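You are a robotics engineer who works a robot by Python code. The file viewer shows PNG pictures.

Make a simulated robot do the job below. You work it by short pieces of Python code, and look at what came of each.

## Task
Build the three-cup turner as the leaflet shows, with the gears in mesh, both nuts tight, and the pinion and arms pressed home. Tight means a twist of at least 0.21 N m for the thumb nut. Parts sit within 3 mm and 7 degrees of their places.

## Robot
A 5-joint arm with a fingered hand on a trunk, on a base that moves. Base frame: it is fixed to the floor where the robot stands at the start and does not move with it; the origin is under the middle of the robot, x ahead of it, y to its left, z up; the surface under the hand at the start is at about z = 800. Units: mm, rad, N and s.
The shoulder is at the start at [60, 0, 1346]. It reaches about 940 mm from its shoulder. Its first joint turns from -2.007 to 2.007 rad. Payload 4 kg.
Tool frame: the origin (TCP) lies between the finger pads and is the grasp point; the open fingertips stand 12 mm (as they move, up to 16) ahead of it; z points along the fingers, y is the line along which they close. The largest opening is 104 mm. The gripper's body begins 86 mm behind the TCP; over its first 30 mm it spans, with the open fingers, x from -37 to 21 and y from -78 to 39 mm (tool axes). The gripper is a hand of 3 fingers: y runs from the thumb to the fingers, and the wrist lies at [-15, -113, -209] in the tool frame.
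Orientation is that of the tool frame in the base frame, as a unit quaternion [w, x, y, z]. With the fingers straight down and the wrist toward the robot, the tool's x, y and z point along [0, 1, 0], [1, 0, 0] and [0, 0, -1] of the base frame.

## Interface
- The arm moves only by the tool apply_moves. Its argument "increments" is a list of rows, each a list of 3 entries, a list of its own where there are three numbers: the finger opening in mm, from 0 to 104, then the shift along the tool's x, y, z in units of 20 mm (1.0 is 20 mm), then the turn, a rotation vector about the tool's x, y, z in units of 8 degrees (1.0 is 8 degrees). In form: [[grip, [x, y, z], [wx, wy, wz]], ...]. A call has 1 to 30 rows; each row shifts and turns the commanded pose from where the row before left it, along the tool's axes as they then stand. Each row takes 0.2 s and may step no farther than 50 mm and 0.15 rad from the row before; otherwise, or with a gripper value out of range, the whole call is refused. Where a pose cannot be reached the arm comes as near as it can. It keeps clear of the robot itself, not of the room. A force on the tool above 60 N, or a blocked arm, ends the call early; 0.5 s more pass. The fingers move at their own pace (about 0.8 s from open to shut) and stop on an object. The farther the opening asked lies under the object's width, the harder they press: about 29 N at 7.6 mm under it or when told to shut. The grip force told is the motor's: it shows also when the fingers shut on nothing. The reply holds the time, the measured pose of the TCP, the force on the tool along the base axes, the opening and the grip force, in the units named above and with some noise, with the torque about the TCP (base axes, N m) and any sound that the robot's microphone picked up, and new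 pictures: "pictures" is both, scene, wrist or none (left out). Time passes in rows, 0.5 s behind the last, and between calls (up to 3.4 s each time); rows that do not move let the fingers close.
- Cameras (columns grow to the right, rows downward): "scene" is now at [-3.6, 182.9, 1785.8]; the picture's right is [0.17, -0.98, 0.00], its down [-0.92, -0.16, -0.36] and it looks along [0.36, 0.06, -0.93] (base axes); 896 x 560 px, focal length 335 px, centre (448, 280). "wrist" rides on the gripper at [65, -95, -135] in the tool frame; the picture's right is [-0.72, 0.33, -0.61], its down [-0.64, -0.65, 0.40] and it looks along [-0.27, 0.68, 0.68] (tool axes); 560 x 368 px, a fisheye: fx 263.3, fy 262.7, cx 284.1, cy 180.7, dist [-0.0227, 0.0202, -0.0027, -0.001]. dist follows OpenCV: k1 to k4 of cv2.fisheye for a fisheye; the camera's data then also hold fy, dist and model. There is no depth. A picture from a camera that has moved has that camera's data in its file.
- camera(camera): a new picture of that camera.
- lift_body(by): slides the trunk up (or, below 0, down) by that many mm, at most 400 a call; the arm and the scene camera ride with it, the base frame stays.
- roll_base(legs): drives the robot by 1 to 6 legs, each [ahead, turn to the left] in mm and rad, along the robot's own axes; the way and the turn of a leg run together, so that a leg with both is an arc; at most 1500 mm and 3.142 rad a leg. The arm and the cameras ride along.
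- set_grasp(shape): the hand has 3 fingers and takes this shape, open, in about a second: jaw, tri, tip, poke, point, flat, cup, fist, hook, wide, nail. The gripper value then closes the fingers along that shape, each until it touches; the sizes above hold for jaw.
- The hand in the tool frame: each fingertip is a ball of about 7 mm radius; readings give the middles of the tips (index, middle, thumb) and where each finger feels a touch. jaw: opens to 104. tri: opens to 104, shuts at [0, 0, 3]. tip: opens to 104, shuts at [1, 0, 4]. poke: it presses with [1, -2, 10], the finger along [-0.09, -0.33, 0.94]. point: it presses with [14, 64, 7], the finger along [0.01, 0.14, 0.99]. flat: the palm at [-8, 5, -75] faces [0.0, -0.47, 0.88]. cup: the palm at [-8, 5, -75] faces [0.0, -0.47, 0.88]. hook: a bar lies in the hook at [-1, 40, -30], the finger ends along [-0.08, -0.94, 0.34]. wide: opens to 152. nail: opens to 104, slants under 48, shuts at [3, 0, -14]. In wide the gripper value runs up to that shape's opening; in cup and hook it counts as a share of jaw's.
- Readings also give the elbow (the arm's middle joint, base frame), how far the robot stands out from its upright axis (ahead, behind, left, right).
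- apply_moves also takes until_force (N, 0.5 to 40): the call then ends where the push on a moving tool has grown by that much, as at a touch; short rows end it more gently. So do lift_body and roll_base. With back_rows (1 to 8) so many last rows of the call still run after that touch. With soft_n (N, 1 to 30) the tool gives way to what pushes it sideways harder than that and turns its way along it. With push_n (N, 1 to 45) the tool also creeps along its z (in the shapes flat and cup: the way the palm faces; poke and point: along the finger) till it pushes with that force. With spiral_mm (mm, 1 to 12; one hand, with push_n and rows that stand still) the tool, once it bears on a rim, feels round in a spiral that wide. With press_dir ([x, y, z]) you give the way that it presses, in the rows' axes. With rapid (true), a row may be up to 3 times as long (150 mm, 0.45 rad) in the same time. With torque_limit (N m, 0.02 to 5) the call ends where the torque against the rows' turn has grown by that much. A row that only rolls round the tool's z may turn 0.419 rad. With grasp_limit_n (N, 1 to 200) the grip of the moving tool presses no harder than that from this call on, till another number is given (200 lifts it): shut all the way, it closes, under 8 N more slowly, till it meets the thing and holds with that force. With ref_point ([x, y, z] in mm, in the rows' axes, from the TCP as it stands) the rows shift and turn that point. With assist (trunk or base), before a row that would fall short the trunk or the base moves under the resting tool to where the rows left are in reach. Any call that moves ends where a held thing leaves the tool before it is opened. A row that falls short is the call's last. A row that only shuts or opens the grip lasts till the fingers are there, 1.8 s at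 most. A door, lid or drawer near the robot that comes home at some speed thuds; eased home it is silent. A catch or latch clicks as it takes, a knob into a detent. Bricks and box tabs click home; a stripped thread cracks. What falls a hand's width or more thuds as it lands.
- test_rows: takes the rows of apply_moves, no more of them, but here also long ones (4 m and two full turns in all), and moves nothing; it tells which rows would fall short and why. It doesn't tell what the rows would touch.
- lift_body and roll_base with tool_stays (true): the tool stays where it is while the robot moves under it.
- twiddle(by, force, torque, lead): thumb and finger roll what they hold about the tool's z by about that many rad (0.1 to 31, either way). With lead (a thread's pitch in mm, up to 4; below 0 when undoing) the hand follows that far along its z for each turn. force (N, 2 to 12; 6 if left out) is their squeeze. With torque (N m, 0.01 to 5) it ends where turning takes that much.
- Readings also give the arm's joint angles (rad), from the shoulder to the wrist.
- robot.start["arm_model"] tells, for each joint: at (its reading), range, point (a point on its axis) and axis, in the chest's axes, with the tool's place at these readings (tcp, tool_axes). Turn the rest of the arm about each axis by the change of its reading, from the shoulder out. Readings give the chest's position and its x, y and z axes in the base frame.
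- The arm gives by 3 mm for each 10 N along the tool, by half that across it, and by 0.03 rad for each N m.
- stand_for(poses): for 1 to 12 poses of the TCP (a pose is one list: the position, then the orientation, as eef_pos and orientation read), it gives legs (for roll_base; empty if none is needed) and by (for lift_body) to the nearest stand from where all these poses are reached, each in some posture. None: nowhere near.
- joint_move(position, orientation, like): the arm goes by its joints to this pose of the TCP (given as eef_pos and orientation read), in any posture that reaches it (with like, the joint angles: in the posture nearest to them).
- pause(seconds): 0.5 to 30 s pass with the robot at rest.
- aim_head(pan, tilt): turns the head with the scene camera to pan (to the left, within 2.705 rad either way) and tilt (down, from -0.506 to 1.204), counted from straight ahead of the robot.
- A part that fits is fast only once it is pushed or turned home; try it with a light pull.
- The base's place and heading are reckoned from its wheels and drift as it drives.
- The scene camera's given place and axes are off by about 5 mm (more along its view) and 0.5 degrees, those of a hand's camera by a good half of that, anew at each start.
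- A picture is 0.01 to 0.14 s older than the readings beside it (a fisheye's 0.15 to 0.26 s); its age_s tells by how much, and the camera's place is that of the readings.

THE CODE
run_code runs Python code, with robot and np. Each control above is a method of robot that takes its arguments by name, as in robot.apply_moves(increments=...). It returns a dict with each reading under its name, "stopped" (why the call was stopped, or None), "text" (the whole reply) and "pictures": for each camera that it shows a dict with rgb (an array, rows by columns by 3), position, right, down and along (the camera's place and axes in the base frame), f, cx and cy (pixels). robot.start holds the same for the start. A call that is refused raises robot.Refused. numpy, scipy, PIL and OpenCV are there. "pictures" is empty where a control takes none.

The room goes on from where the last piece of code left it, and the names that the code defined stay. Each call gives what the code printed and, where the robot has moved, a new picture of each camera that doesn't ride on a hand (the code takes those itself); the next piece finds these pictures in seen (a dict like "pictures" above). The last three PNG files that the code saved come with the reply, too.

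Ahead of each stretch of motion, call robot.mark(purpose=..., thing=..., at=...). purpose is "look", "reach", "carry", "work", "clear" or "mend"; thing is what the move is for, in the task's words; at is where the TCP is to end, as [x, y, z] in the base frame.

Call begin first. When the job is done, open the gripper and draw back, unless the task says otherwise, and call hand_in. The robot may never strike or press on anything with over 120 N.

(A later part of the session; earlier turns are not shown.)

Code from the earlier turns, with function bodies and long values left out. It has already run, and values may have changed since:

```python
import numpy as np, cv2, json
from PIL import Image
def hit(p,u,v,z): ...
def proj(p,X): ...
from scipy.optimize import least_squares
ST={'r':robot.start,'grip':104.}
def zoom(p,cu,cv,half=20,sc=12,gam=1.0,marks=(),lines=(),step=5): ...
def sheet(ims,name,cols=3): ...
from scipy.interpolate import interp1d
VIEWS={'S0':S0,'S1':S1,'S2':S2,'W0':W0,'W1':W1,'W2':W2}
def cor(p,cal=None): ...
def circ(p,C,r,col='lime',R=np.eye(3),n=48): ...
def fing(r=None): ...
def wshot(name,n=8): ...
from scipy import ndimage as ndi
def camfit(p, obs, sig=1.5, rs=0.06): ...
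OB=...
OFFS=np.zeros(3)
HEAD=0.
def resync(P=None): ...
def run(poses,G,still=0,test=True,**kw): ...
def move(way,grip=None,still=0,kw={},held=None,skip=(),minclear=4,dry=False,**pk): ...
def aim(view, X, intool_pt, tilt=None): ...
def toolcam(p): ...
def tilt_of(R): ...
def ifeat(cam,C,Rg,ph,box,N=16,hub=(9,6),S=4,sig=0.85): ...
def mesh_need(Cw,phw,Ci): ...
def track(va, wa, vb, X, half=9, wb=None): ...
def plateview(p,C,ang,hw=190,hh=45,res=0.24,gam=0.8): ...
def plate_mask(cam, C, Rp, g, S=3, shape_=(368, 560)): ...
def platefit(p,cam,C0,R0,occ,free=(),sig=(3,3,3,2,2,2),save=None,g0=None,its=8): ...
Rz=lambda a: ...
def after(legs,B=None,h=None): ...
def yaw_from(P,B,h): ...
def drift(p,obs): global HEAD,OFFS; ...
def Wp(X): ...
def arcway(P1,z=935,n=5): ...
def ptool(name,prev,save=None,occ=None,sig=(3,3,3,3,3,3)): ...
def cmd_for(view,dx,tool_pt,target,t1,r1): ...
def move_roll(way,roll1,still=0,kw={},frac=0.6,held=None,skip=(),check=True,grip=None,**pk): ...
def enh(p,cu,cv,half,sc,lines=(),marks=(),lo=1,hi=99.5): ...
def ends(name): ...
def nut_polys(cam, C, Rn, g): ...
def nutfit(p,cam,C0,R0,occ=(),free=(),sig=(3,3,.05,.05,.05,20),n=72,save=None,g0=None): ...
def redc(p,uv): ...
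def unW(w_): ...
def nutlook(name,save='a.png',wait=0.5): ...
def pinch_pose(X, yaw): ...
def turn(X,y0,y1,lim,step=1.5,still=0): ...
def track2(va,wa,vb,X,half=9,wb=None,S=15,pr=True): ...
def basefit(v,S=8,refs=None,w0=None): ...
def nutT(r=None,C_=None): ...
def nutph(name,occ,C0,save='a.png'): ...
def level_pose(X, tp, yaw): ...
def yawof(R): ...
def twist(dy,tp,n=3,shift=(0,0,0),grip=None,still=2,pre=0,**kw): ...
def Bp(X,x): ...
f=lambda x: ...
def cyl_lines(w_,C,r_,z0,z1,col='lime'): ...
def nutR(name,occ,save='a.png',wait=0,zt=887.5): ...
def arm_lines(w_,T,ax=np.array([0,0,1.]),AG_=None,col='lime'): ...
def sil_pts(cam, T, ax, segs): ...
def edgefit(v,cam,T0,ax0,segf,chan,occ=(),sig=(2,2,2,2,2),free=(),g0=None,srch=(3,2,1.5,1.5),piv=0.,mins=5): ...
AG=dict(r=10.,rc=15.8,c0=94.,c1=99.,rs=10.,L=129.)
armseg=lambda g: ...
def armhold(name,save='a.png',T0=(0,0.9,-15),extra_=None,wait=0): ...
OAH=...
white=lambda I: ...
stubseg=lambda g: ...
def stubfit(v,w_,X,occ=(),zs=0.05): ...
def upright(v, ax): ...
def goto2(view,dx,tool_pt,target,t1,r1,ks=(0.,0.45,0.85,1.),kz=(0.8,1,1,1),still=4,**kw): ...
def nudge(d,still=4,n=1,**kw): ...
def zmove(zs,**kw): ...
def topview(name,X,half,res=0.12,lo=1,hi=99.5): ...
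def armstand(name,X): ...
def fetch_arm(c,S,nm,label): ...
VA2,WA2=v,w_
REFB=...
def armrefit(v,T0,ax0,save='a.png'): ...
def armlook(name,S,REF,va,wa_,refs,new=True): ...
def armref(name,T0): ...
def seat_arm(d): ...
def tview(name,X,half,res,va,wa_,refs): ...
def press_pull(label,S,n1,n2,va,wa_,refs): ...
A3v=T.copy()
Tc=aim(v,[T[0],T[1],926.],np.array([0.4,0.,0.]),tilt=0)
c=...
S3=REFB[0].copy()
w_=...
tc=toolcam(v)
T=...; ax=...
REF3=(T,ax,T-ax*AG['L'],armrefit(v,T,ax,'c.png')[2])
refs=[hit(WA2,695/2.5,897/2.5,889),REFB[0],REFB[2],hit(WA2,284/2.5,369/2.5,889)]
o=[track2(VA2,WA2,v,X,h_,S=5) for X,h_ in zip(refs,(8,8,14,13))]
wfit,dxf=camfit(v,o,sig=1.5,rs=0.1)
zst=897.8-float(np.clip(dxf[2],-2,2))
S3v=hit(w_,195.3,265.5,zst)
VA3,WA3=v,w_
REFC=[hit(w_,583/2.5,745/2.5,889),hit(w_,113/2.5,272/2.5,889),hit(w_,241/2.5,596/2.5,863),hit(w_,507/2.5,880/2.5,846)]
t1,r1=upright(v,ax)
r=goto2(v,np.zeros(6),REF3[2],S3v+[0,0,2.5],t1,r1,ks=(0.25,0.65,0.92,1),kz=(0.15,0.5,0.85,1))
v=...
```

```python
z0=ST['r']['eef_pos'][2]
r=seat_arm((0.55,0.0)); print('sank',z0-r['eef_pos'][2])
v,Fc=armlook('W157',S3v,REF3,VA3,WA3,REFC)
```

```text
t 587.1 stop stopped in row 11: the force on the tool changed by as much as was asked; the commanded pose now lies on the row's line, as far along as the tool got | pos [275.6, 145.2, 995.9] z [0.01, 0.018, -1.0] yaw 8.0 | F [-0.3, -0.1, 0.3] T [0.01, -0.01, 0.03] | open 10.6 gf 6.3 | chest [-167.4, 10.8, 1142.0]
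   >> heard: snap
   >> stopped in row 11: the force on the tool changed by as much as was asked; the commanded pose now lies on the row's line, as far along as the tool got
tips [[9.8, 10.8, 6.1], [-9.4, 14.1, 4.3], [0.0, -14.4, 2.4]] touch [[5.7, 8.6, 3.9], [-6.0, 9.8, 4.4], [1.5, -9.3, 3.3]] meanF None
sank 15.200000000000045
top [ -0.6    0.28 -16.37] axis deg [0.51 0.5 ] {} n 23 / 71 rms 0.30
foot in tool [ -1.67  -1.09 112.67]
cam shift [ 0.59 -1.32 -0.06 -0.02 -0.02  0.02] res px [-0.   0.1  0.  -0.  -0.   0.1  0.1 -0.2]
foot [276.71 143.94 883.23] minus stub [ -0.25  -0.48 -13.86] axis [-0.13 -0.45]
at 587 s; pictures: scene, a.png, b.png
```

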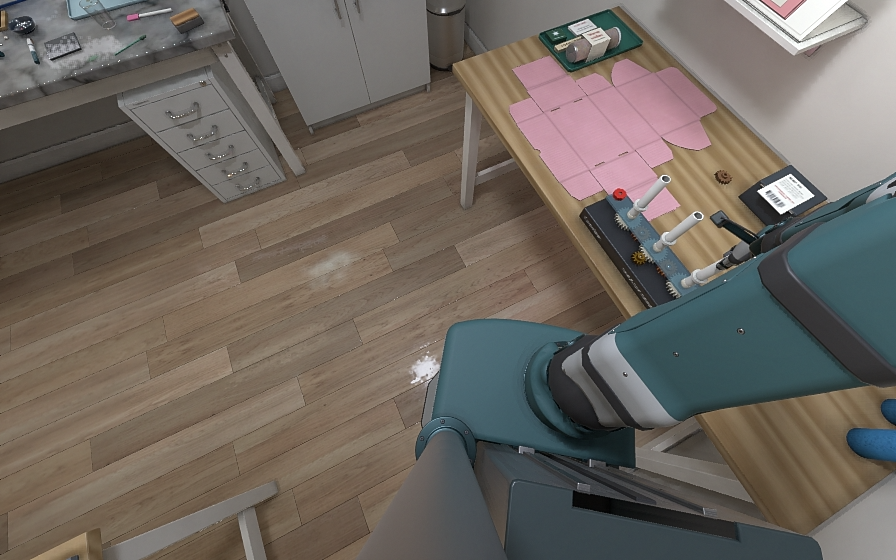

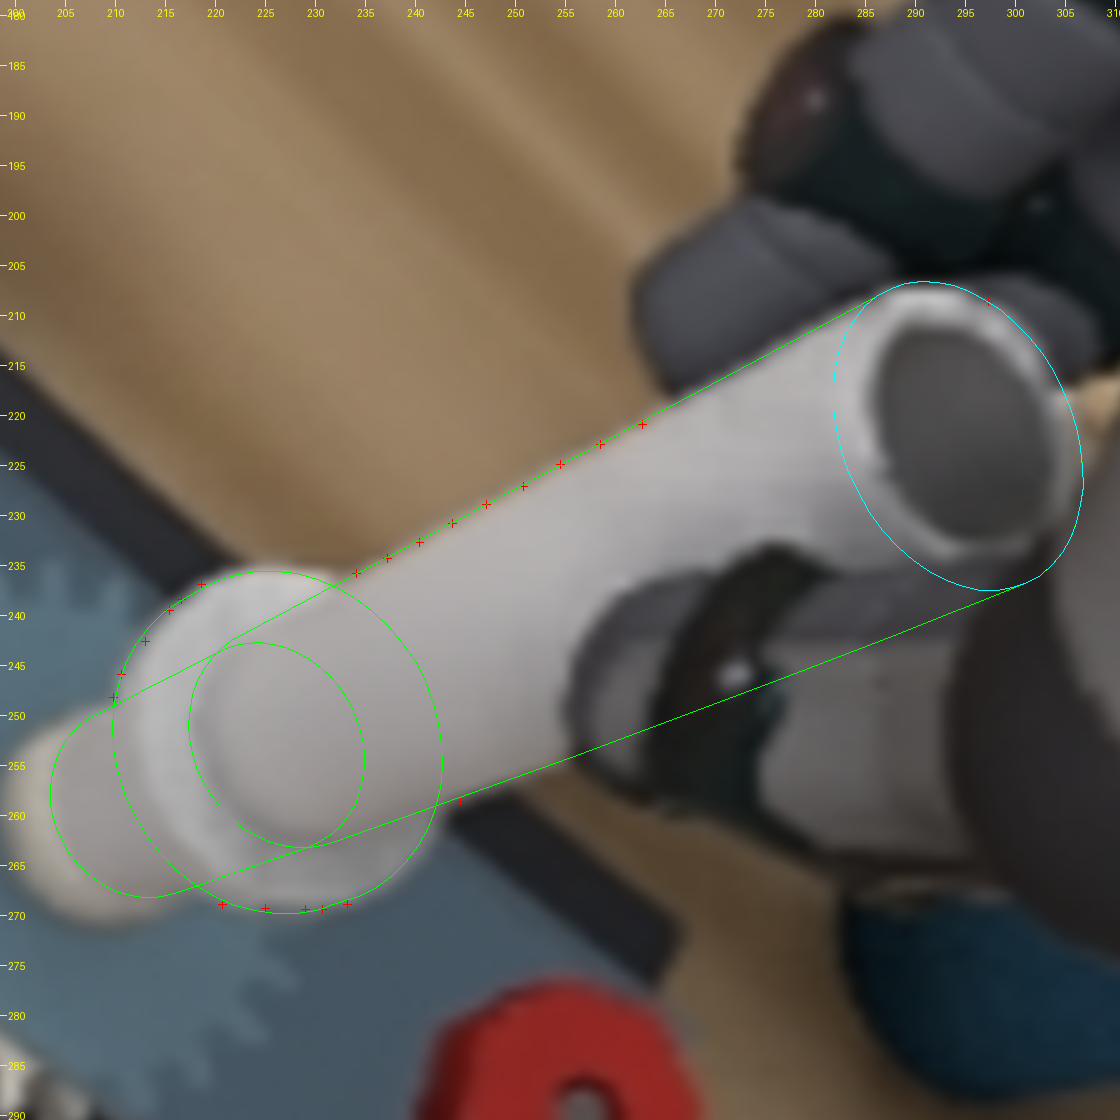

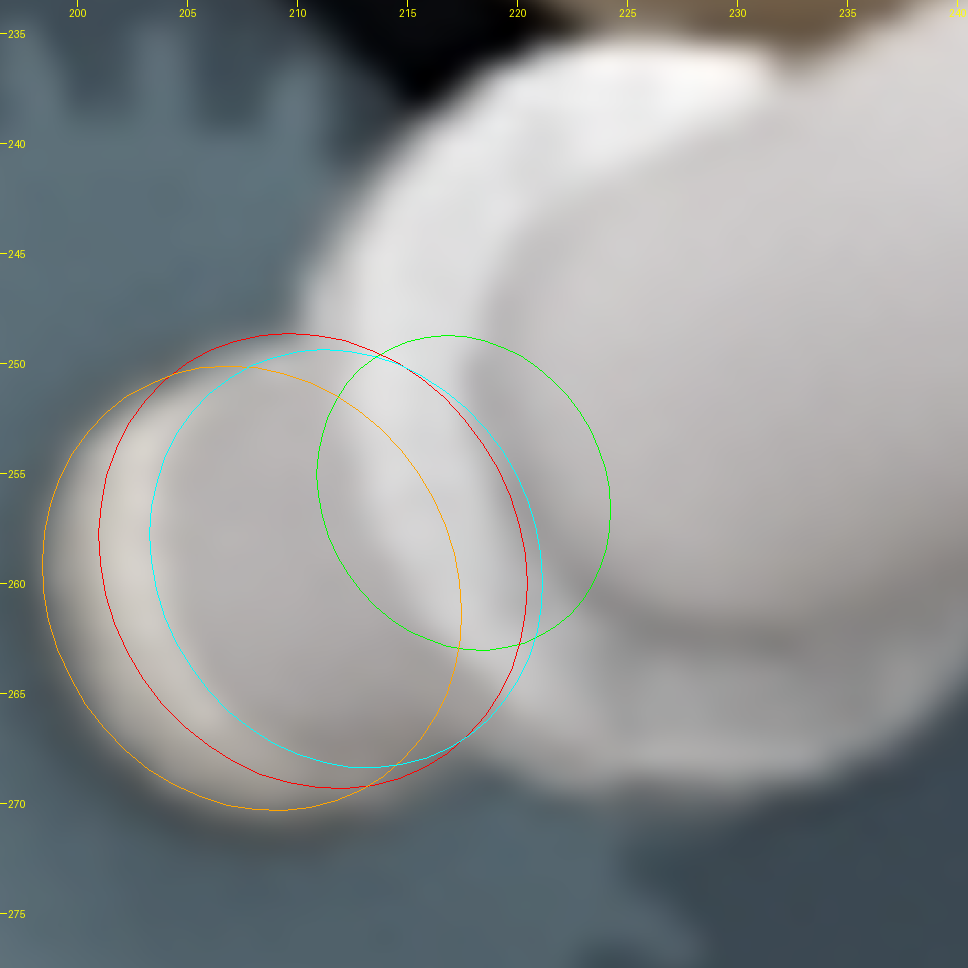

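```python
press_pull('third white arm',S3v,'W158','W159',VA3,WA3,REFC)
sheet([enh(VIEWS[n],212,258,20,13) for n in('W157','W158','W159','W142','W150','W152')],'b.png',3)
```

```text
t 589.4 stop stopped in row 9: the force on the tool changed by as much as was asked; the commanded pose now lies on the row's line, as far along as the tool got | pos [277.1, 145.5, 994.6] z [0.017, 0.02, -1.0] yaw 8.0 | F [-0.4, -0.1, 3.5] T [0.01, 0.03, 0.0] | open 10.1 gf 12.6 | chest [-167.7, 10.7, 1142.0]
   >> stopped in row 9: the force on the tool changed by as much as was asked; the commanded pose now lies on the row's line, as far along as the tool got
tips [[9.9, 9.3, 3.8], [-9.0, 13.4, 4.2], [-0.3, -13.8, 3.3]] touch [[7.6, 6.7, 4.0], [-7.1, 8.6, 3.6], [0.7, -8.9, 3.1]] meanF None
t 590.6 stop None | pos [276.5, 144.3, 997.1] z [0.016, 0.018, -1.0] yaw 8.1 | F [0.5, 0.9, -0.8] T [0.02, 0.05, 0.0] | open 8.0 gf 12.9 | chest [-167.3, 10.8, 1142.1]
tips [[8.8, 10.1, 5.4], [-9.0, 13.4, 4.2], [-0.4, -15.3, 3.5]] touch [[6.3, 7.5, 4.9], [-7.6, 8.3, 4.3], [0.3, -10.6, 3.3]] meanF [0.08, 0.24, -0.92]
cam shift [ 0.41 -1.1   0.49 -0.01 -0.03  0.03] res px [-0.1  0.2 -0.  -0.  -0.  -0.   0.2 -0.2]
W158 TCP [277.47 144.22 995.  ]
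cam shift [ 0.19 -0.6   0.53  0.04 -0.02 -0.05] res px [-0.1  0.2  0.  -0.1  0.   0.   0.  -0.1]
W159 TCP [276.69 143.71 997.65]
at 591 s; pictures: scene, a.png, b.png
```

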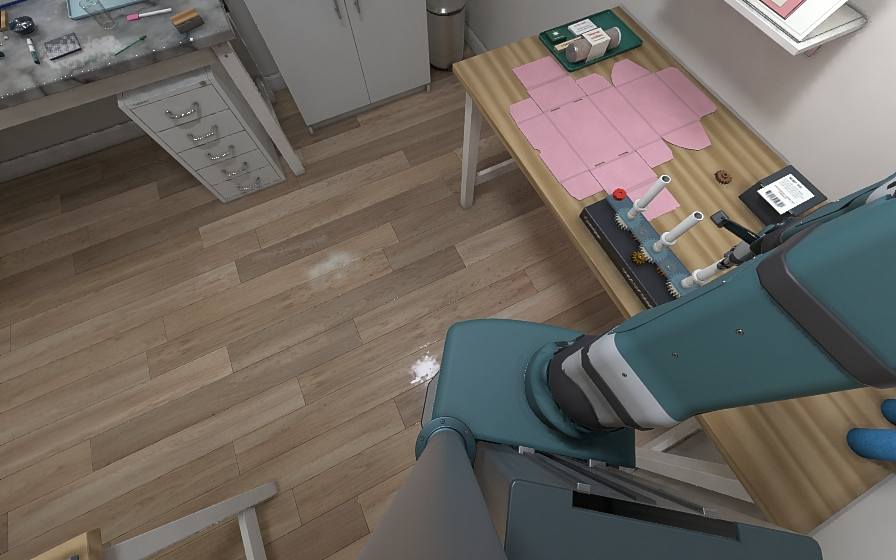

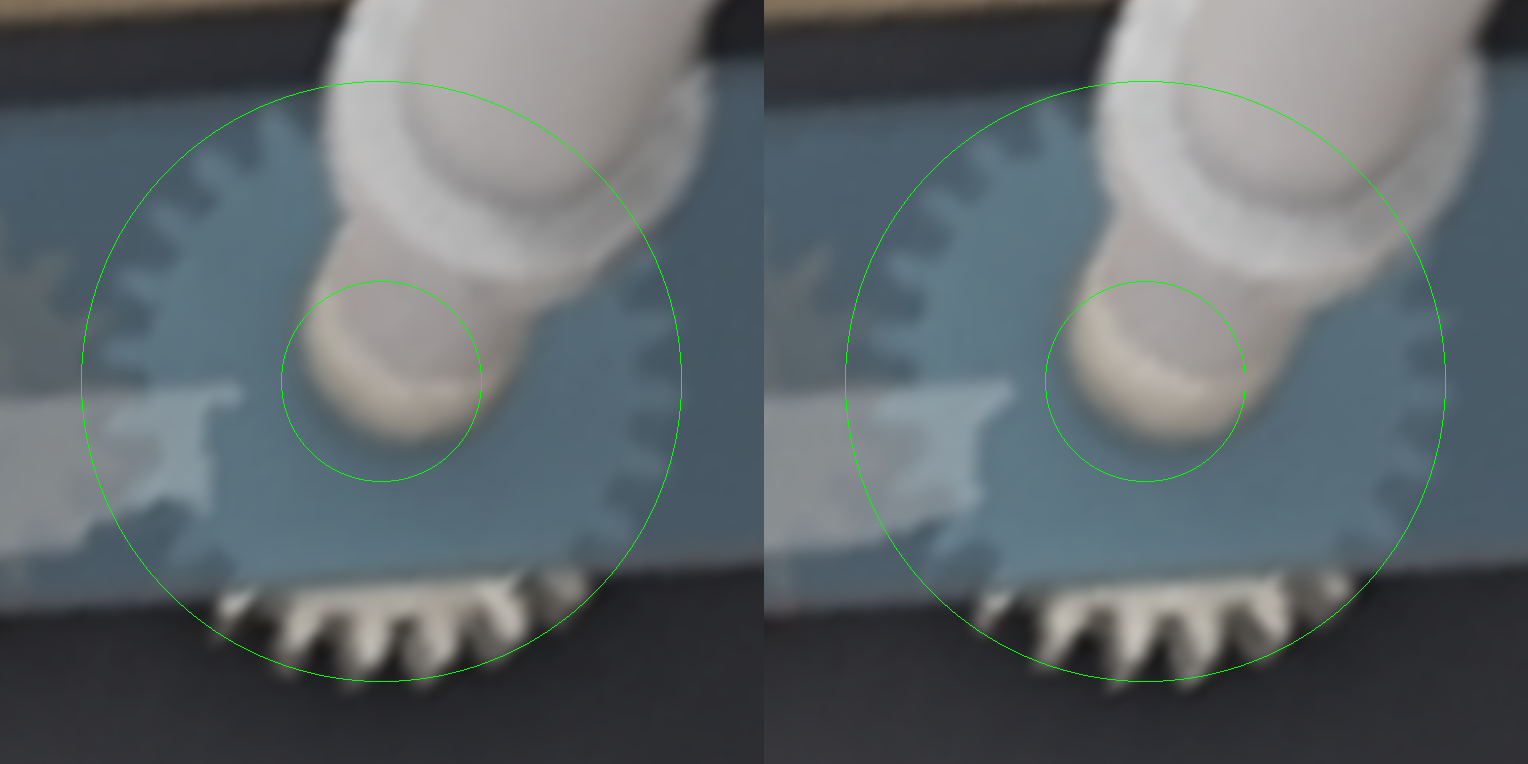

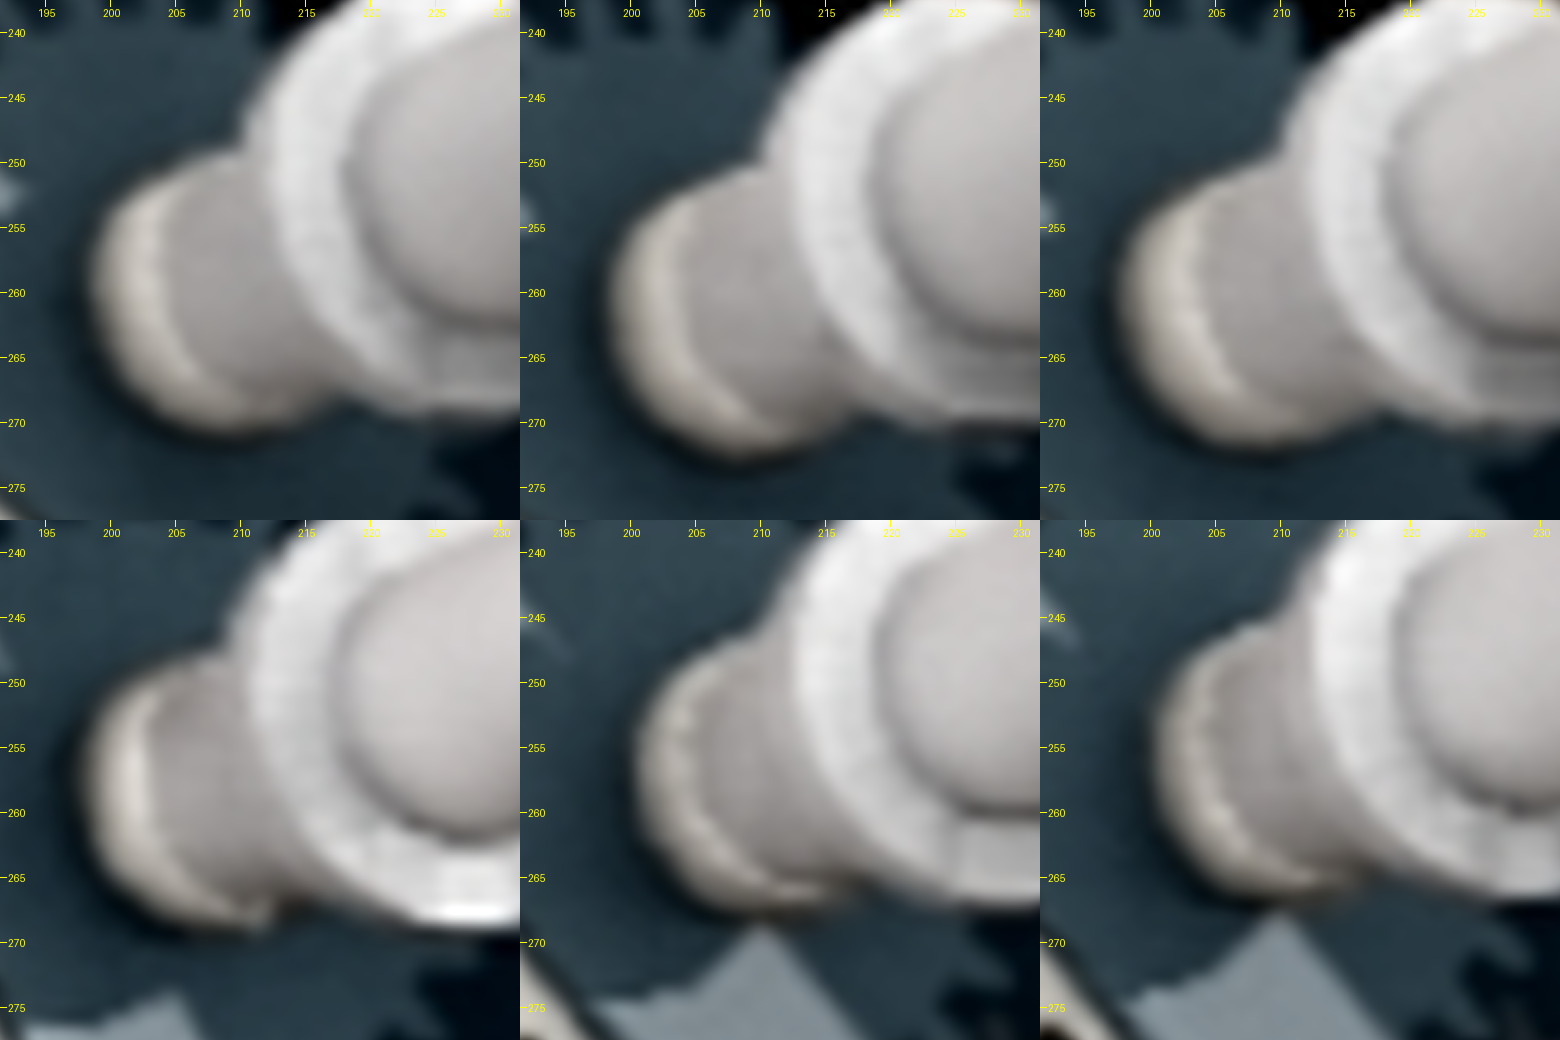

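```python
r=zmove([0,-2,-4,-6,-8,-10,-12,-14,-16,-18],until_force=24,grasp_limit_n=22,still=2); wshot('W160')
sheet([tview(n,[S3v[0],S3v[1],859],42,0.11,VA3,WA3,REFC) for n in('W158','W160')],'a.png',2)
sheet([enh(VIEWS[n],255,240,56,7) for n in('W158','W160')],'b.png',2)
```

```text
t 593.2 stop stopped in row 10: the force on the tool changed by as much as was asked; the commanded pose now lies on the row's line, as far along as the tool got | pos [278.0, 144.0, 994.6] z [0.016, 0.018, -1.0] yaw 8.0 | F [0.0, 0.1, 3.2] T [0.03, -0.04, -0.01] | open 7.1 gf 22.0 | chest [-167.6, 10.8, 1141.9]
   >> stopped in row 10: the force on the tool changed by as much as was asked; the commanded pose now lies on the row's line, as far along as the tool got
tips [[8.8, 10.1, 5.4], [-7.1, 13.6, 3.5], [1.5, -13.7, 3.3]] touch [[7.3, 7.0, 5.4], [-4.8, 9.7, 5.9], [1.2, -10.7, 4.4]] meanF None
cam shift [ 0.41 -1.1   0.49 -0.01 -0.03  0.03] res px [-0.1  0.2 -0.  -0.  -0.  -0.   0.2 -0.2]
W158 TCP [277.47 144.22 995.  ]
cam shift [ 1.54 -0.38 -0.33  0.08 -0.05 -0.03] res px [-0.1  0.3 -0.  -0.2  0.1  0.1  0.  -0.3]
W160 TCP [279.38 143.7  994.22]
at 593 s; pictures: scene, a.png, b.png
```

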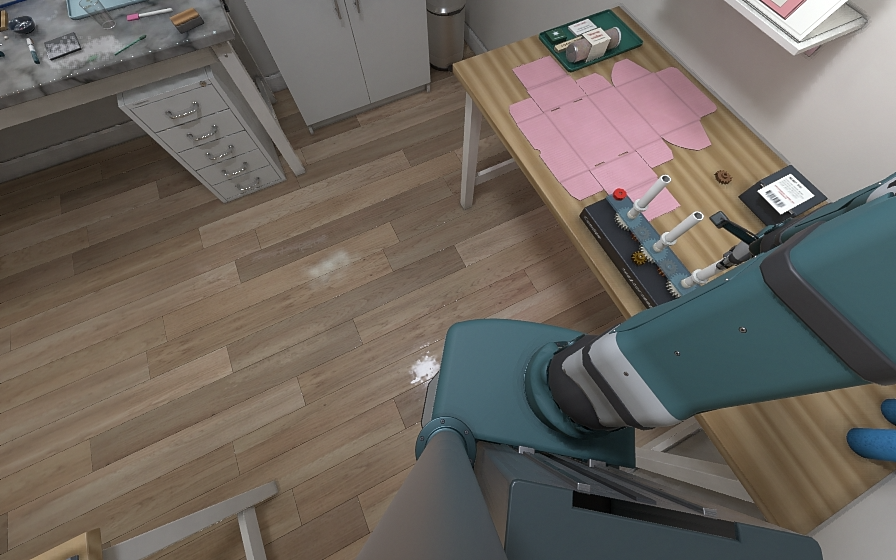

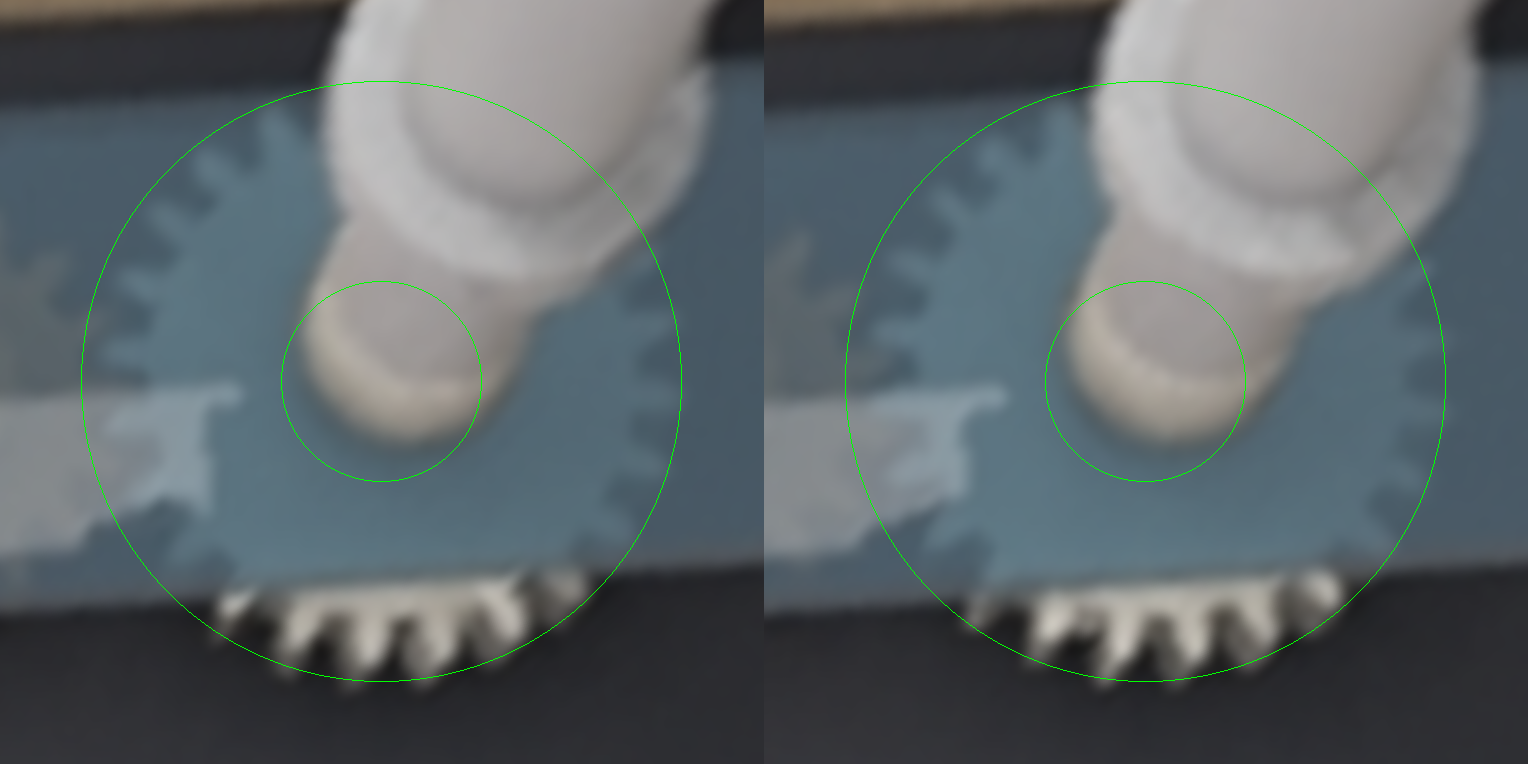

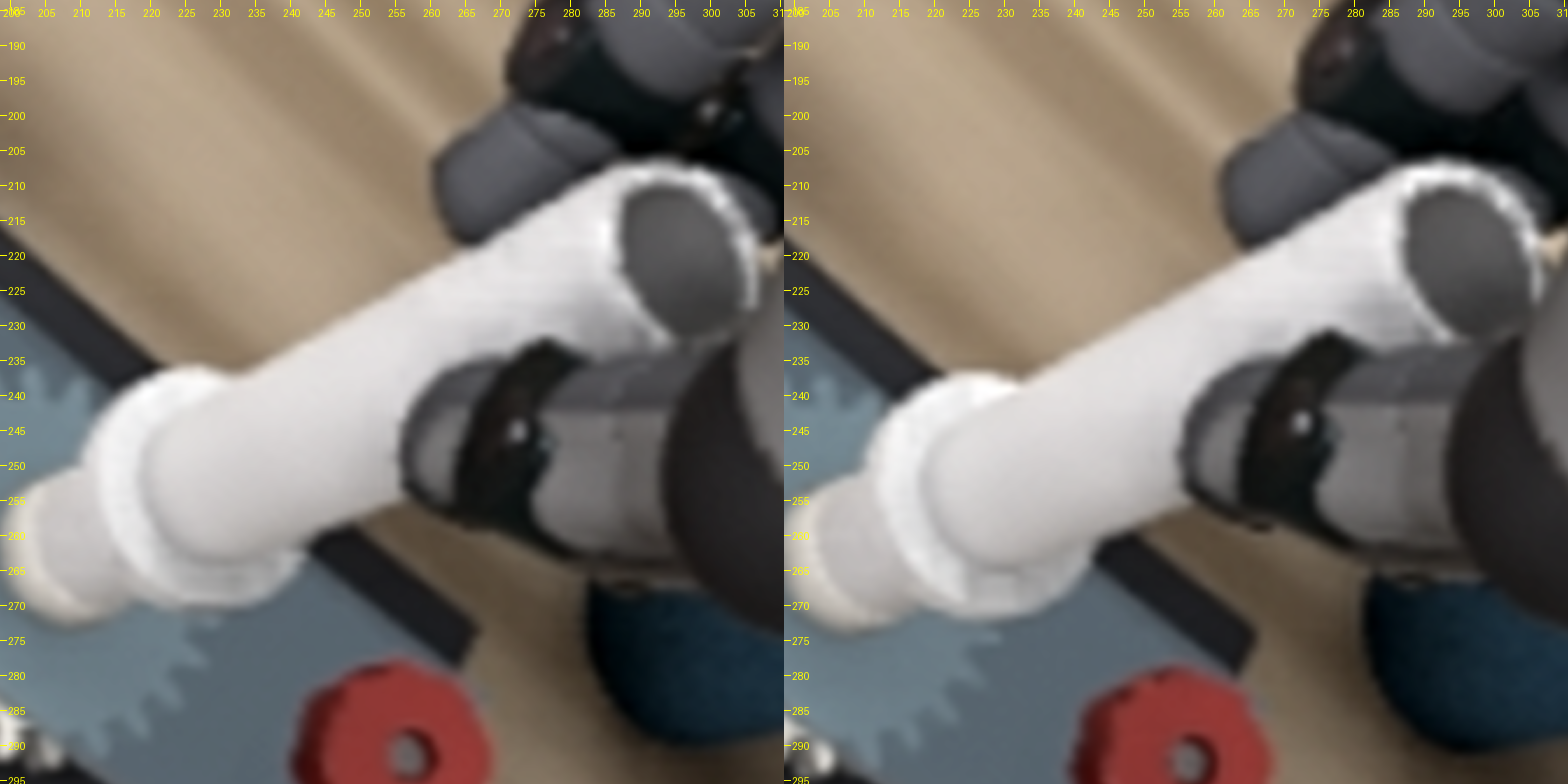

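```python
robot.mark(purpose='clear',thing='third white arm',at=[277.,144.,1035.])
Pc,Rc=ST['cmd']; r=run([(Pc,Rc)]*2,[28,44]); fing()
OB['armP3']=('c',tuple(Rz(-np.degrees(HEAD))@(S3v-OFFS))[:2],11,880,1014)
F1=Wp((388,3.5,890))
robot.mark(purpose='reach',thing='first blue foam',at=[float(F1[0]),float(F1[1]),874.])
Pc,Rc=ST['cmd']; ST['tilt']=float(tilt_of(Rc))
r=move_roll([(Pc[0],Pc[1],1046,0),(345,85,1035,0),(F1[0]-2,F1[1]+8,965,0),(F1[0],F1[1],922,0)],0.,grip=78,still=4,skip=('armP3',),rad=22,vmax=40,gfrom=0.25,gto=0.85)
if not r['stopped']:
    v=wshot('W161'); w_=cor(v); Image.fromarray(v['rgb']).resize((1400,920),Image.LANCZOS).save('b.png')
    u=proj(w_,F1); zoom(v,u[0]-20,u[1]+8,60,9,0.7,lines=[circ(w_,F1,26),circ(w_,F1,10,'cyan'),circ(w_,F1-[0,0,90],26,'red')]).save('a.png')
```

```text
t 595.1 stop None | pos [278.1, 144.1, 994.6] z [0.016, 0.018, -1.0] yaw 8.1 | F [-0.1, 0.5, 0.2] T [-0.03, 0.01, 0.0] | open 43.7 gf 0.1 | chest [-167.4, 10.8, 1142.1]
tips [[9.2, 28.8, 4.2], [-7.9, 29.0, 4.0], [-0.6, -29.3, 3.1]] touch None meanF [-0.01, 0.02, 0.22]
clear: [('foam1', (26, 'thumb', [389.0, 10.0, 922.0])), ('plate', (76, 'thumb', [389.0, 10.0, 922.0])), ('nutR', (76, 'thumb', [389.0, 10.0, 922.0])), ('armP2', (78, 'idx', [278.0, 144.0, 1011.0]))]
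t 598.0 stop None | pos [387.1, 8.9, 919.9] z [-0.008, 0.001, -1.0] yaw -7.1 | F [-0.4, 0.6, -0.3] T [0.0, -0.02, -0.03] | open 76.8 gf 0.0 | chest [-167.3, 10.8, 1142.1]
at 598 s; pictures: scene, b.png, a.png
```

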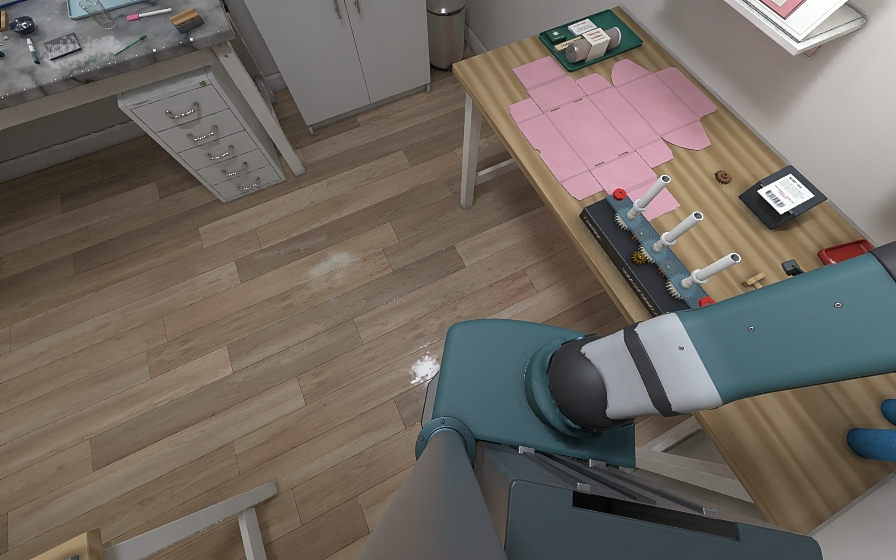

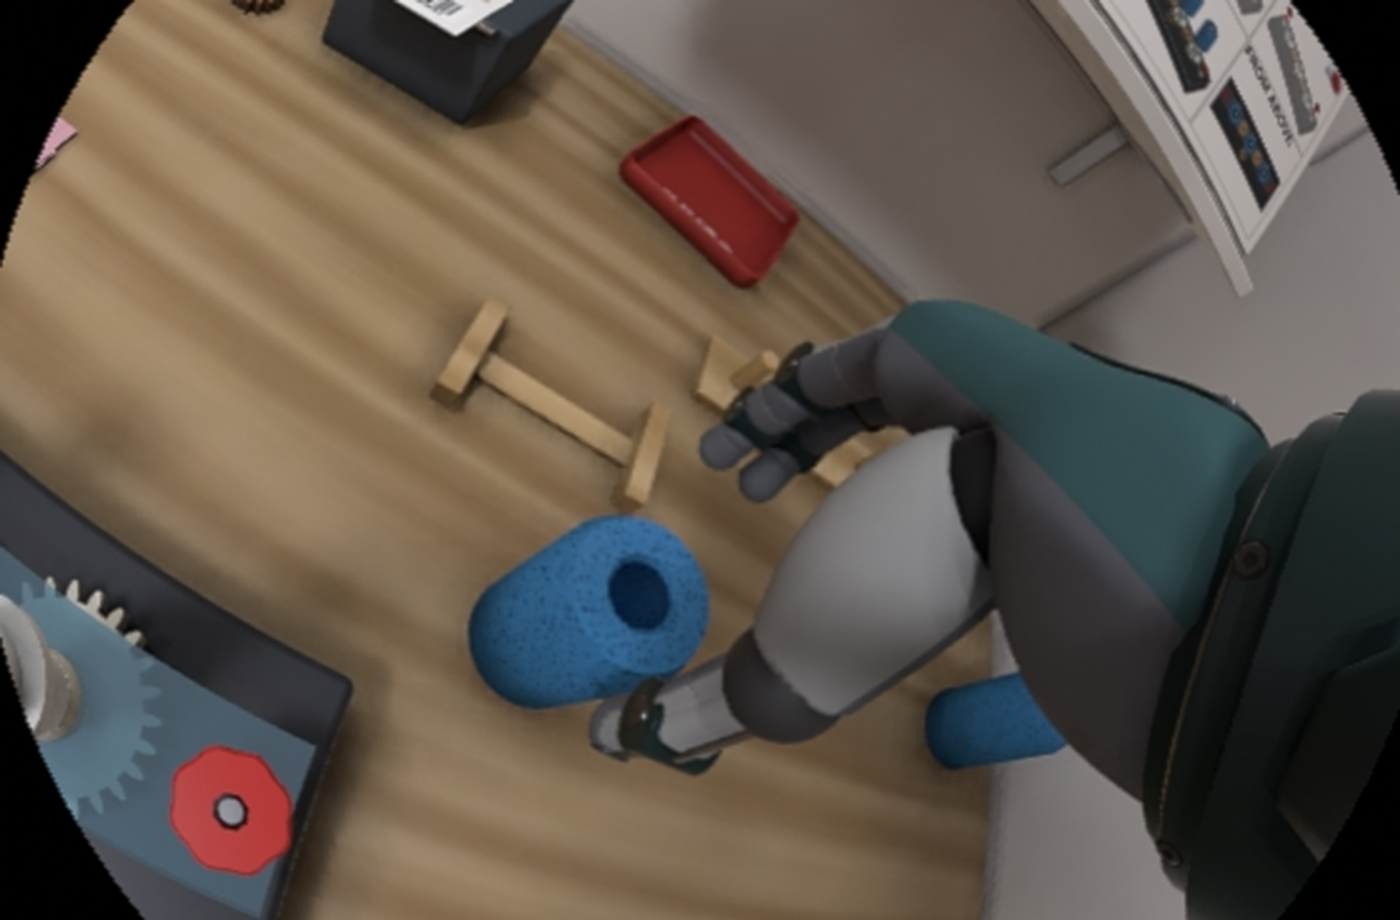

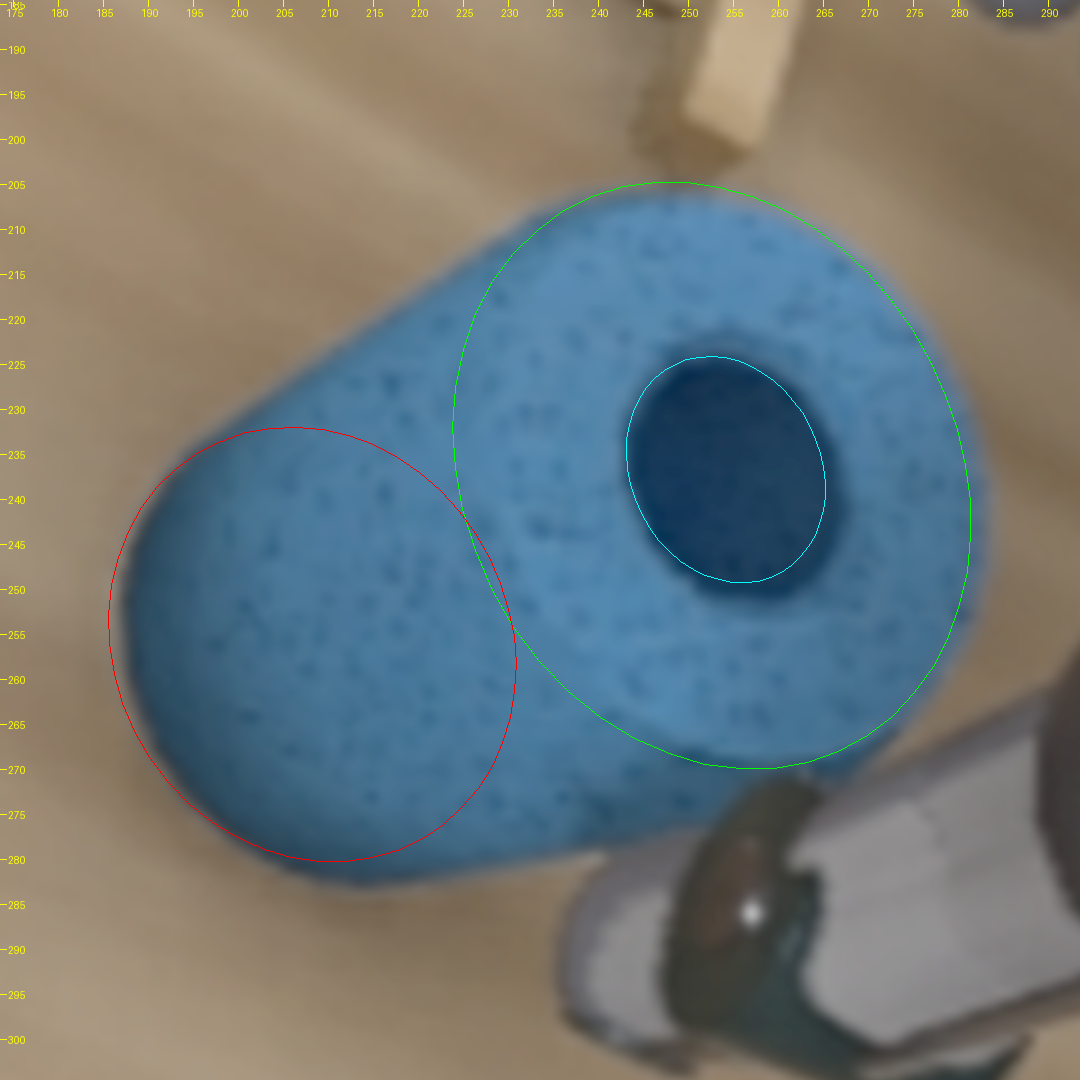

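```python
blue=lambda I:255*(I[...,2]-I[...,0])/(I.sum(2)/1.5+30)
FG=dict(r=27.,rt=26.,rb=26.,L=90.,rh=10.9)
foamseg=lambda g:[(g['rt'],1.2,1.21,'t'),(g['r'],8,80,'s'),(g['rb'],g['L']-1.3,g['L']-1.2,'b')]
def foam_lines(w_,T,ax,g=None):
    g=g or FG; ax=np.array(ax,float); a=np.cross(ax,[1,0,0.]); a/=np.linalg.norm(a); b=np.cross(ax,a); Rm=np.c_[a,b,ax]; t=np.linspace(0,2*np.pi,60); ring=np.outer(np.cos(t),a)+np.outer(np.sin(t),b)
    pts=np.concatenate([T-ax*d+ring*r_ for r_,d in((g['rt'],1.2),(g['r'],5),(g['r'],g['L']-5),(g['rb'],g['L']-1.2))]); h=cv2.convexHull(proj(w_,pts).astype(np.float32))[:,0]
    return [([tuple(k) for k in np.r_[h,h[:1]]],'lime'),circ(w_,T,g['rh'],'cyan',Rm),circ(w_,T-ax*g['L'],g['rh'],'yellow',Rm)]
def holefit(v,cam,T,ax):
    I=cv2.GaussianBlur(v['rgb'].astype(np.float32)[...,2],(0,0),0.5); a=np.cross(ax,[1,0,0.]); a/=np.linalg.norm(a); b=np.cross(ax,a); t=np.linspace(0,2*np.pi,36,endpoint=False); ring=np.outer(np.cos(t),a)+np.outer(np.sin(t),b); x=np.array([0,0,FG['rh']])
    for _ in range(3):
        C=T+x[0]*a+x[1]*b; rr=x[2]+np.arange(-2.5,2.51,0.05); Q=proj(cam,C+ring[:,None]*rr[None,:,None]); S=ndi.map_coordinates(I,[Q[...,1],Q[...,0]],order=3); G=S[:,16:]-S[:,:-16]; k=G.argmax(1); e=rr[k+8]; ok=G.max(1)>0.4*np.median(G.max(1))
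        s=least_squares(lambda y:((y[0]*np.cos(t)+y[1]*np.sin(t)+y[2])-e)[ok]/0.2,[0,0,x[2]],loss='soft_l1').x; x=np.array([x[0]+s[0],x[1]+s[1],s[2]])
    C=T+x[0]*a+x[1]*b; print('hole',C.round(2),'r %.2f'%x[2]); return C
OF0=[[(232,305),(234,285),(240,276),(256,270),(266,268),(290,257),(303,230),(340,200),(340,310)]]
T,ax,g,E=edgefit(v,w_,F1,[0,0,1.],foamseg,blue,OF0,sig=(3,3,1.5,.3,.3),free=('r','rt','rb','L'),g0=FG,mins=8); H=holefit(v,w_,T,ax)
u=proj(w_,T); zoom(v,u[0]-20,u[1]+8,60,9,0.7,lines=foam_lines(w_,T,ax,g),marks=[(*e,'red') for e in E]).save('a.png')
```

```text
top [390.08   7.09 890.13] axis deg [0.03 0.29] {'r': np.float64(28.87), 'rt': np.float64(25.37), 'rb': np.float64(28.3), 'L': np.float64(89.01)} n 42 / 52 rms 0.18
hole [388.09   8.84 890.12] r 11.09
at 598 s; pictures: a.png
```

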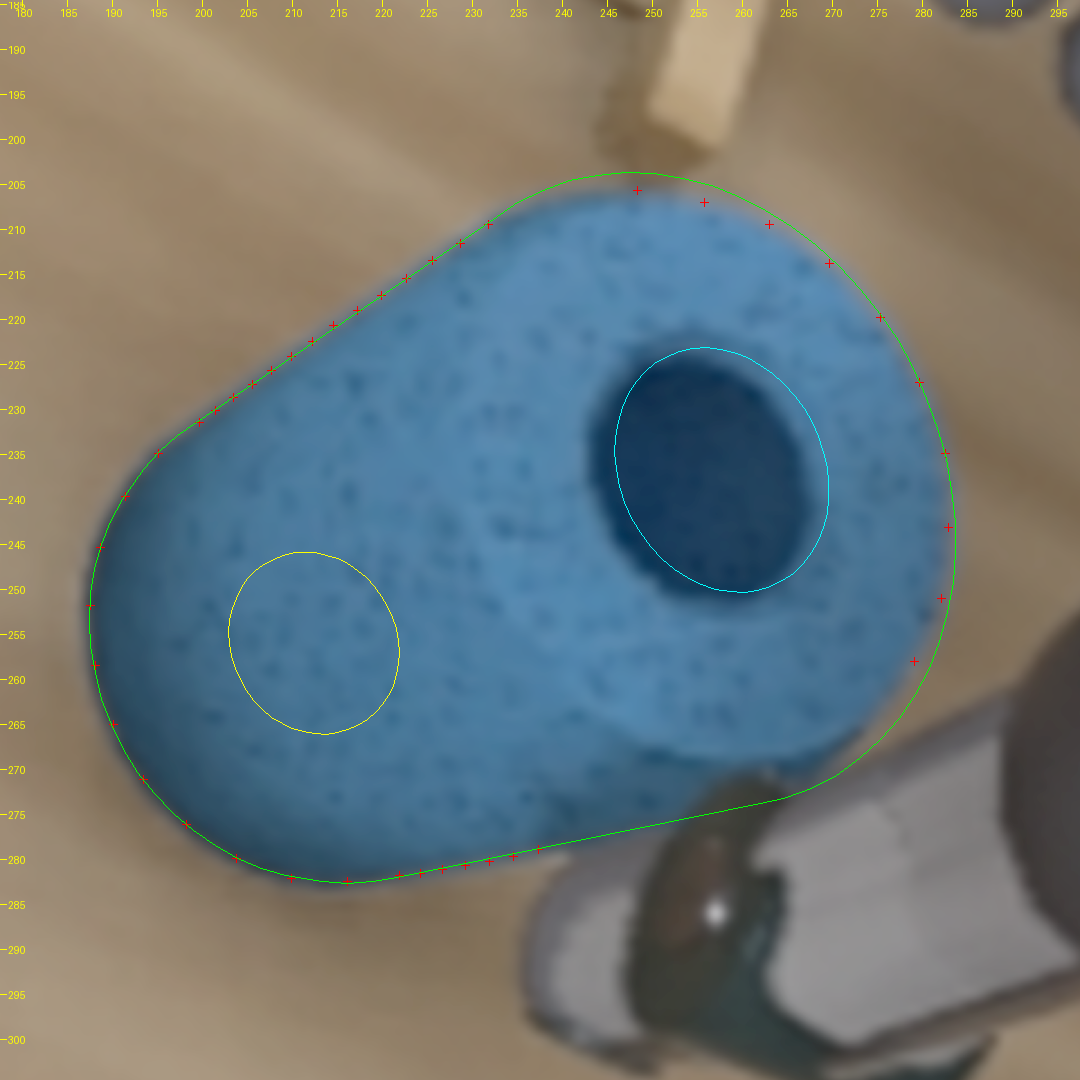

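```python
def foam_hull(cam,T,ax,g):
    a=np.cross(ax,[1,0,0.]); a/=np.linalg.norm(a); b=np.cross(ax,a); t=np.linspace(0,2*np.pi,96,endpoint=False); ring=np.outer(np.cos(t),a)+np.outer(np.sin(t),b); q=np.linspace(0,np.pi/2,6)
    prof=[(g['r']-g['fr']*(1-np.sin(k)),g['fz']*(1-np.cos(k))) for k in q]; prof+= [(r_,g['L']-d) for r_,d in prof]
    uv=proj(cam,np.concatenate([T-ax*d+ring*r_ for r_,d in prof])); return uv,proj(cam,T-ax*g['dh']+ring[::3]*g['rh'])
def foamfit(v,cam,T0,ax0,occ,sig=(3,3,1.5,.3,.3),free=(),g0=None,piv=0.,srch=(4,2.5,1.5),save=None,usehole=True):
    g0=g0 or FG; I=cv2.GaussianBlur(blue(v['rgb'].astype(np.float32)),(0,0),0.5); J=cv2.GaussianBlur(v['rgb'].astype(np.float32)[...,2],(0,0),0.5); O=np.zeros(I.shape,np.uint8)
    for poly in occ: cv2.fillPoly(O,[np.array(poly,np.int32)],1)
    T0=np.array(T0,float); ax0=np.array(ax0,float)
    def par(x):
        g=dict(g0)
        for i,k in enumerate(free): g[k]+=x[5+i]
        ax=ax0+np.radians([x[3],x[4],0]); ax/=np.linalg.norm(ax); return T0+x[:3]+(ax-ax0)*piv,ax,g
    x=np.zeros(5+len(free)); sg=np.r_[sig,[2.]*len(free)]
    def srchf(I,u,n,S,sgn,mins):
        s=np.arange(-S,S+.01,0.1); Q=u[:,None]+n[:,None]*s[None,:,None]; sm=lambda Q:ndi.map_coordinates(I,[Q[...,1],Q[...,0]],order=3,mode='nearest')
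        Gd=sgn*(sm(Q-0.7*n[:,None])-sm(Q+0.7*n[:,None])); k=Gd.argmax(1); E=Q[np.arange(len(u)),k]; ui=np.clip(np.round(u).astype(int),0,[I.shape[1]-1,I.shape[0]-1])
        return E,(Gd.max(1)>mins)&(k>0)&(k<len(s)-1)&(O[ui[:,1],ui[:,0]]==0)
    for S in srch:
        uv,ho=foam_hull(cam,*par(x)); h=cv2.convexHull(uv.astype(np.float32))[:,0].astype(float); h=np.r_[h,h[:1]]; sl=np.r_[0,np.cumsum(np.linalg.norm(np.diff(h,axis=0),axis=1))]
        ss=np.linspace(0,sl[-1],90,endpoint=False); fI=interp1d(sl,h,axis=0); u=fI(ss); t=fI((ss+1)%sl[-1])-fI((ss-1)%sl[-1]); n=np.c_[t[:,1],-t[:,0]]; n/=np.linalg.norm(n,axis=1)[:,None]; n*=np.sign(((u-u.mean(0))*n).sum(1))[:,None]
        E,ok=srchf(I,u,n,S,1,10); t=np.roll(ho,-1,0)-np.roll(ho,1,0); nh=np.c_[t[:,1],-t[:,0]]; nh/=np.linalg.norm(nh,axis=1)[:,None]; nh*=np.sign(((ho-ho.mean(0))*nh).sum(1))[:,None]
        Eh,okh=srchf(J,ho,nh,S,-1,5); okh&=usehole
        def f(x):
            uv,ho=foam_hull(cam,*par(x)); return np.r_[((uv@n.T).max(0)-(E*n).sum(1))[ok]/0.35,((ho-Eh)*nh).sum(1)[okh]/0.35,x/sg]
        x=least_squares(f,x,loss='soft_l1',diff_step=None,x_scale=1.).x
    T,ax,g=par(x); res=f(x)[:-len(x)]*0.35
    print('foam top',T.round(2),'axis deg',np.degrees(ax[:2]).round(2),{k:round(float(g[k]),2) for k in free},'n',ok.sum(),okh.sum(),'rms %.2f'%np.sqrt((res**2).mean()))
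    if save:
        uv,ho=foam_hull(cam,T,ax,g); h=cv2.convexHull(uv.astype(np.float32))[:,0]; c=(h.max(0)+h.min(0))/2; cl=lambda q:[tuple(k) for k in np.r_[q,q[:1]]]
        zoom(v,c[0],c[1],66,8,0.7,lines=[(cl(h),'lime'),(cl(ho),'cyan')],marks=[(*e,'red') for e in np.r_[E[ok],Eh[okh]]]).save(save)
    return T,ax,g
FG=dict(r=28.8,fr=7.,fz=7.,L=90.,rh=11.1,dh=0.5)
T,ax,g=foamfit(v,w_,[388.8,8.3,890],[0,0,1.],OF0,sig=(3,3,.7,.2,.2),free=('r','fr','fz','rh','dh','L'),save='a.png')
```

```text
foam top [390.32   6.77 890.25] axis deg [0.12 0.16] {'r': 28.98, 'fr': 7.24, 'fz': 13.82, 'rh': 11.36, 'dh': 4.3, 'L': 96.05} n 76 32 rms 0.21
at 598 s; pictures: a.png
```

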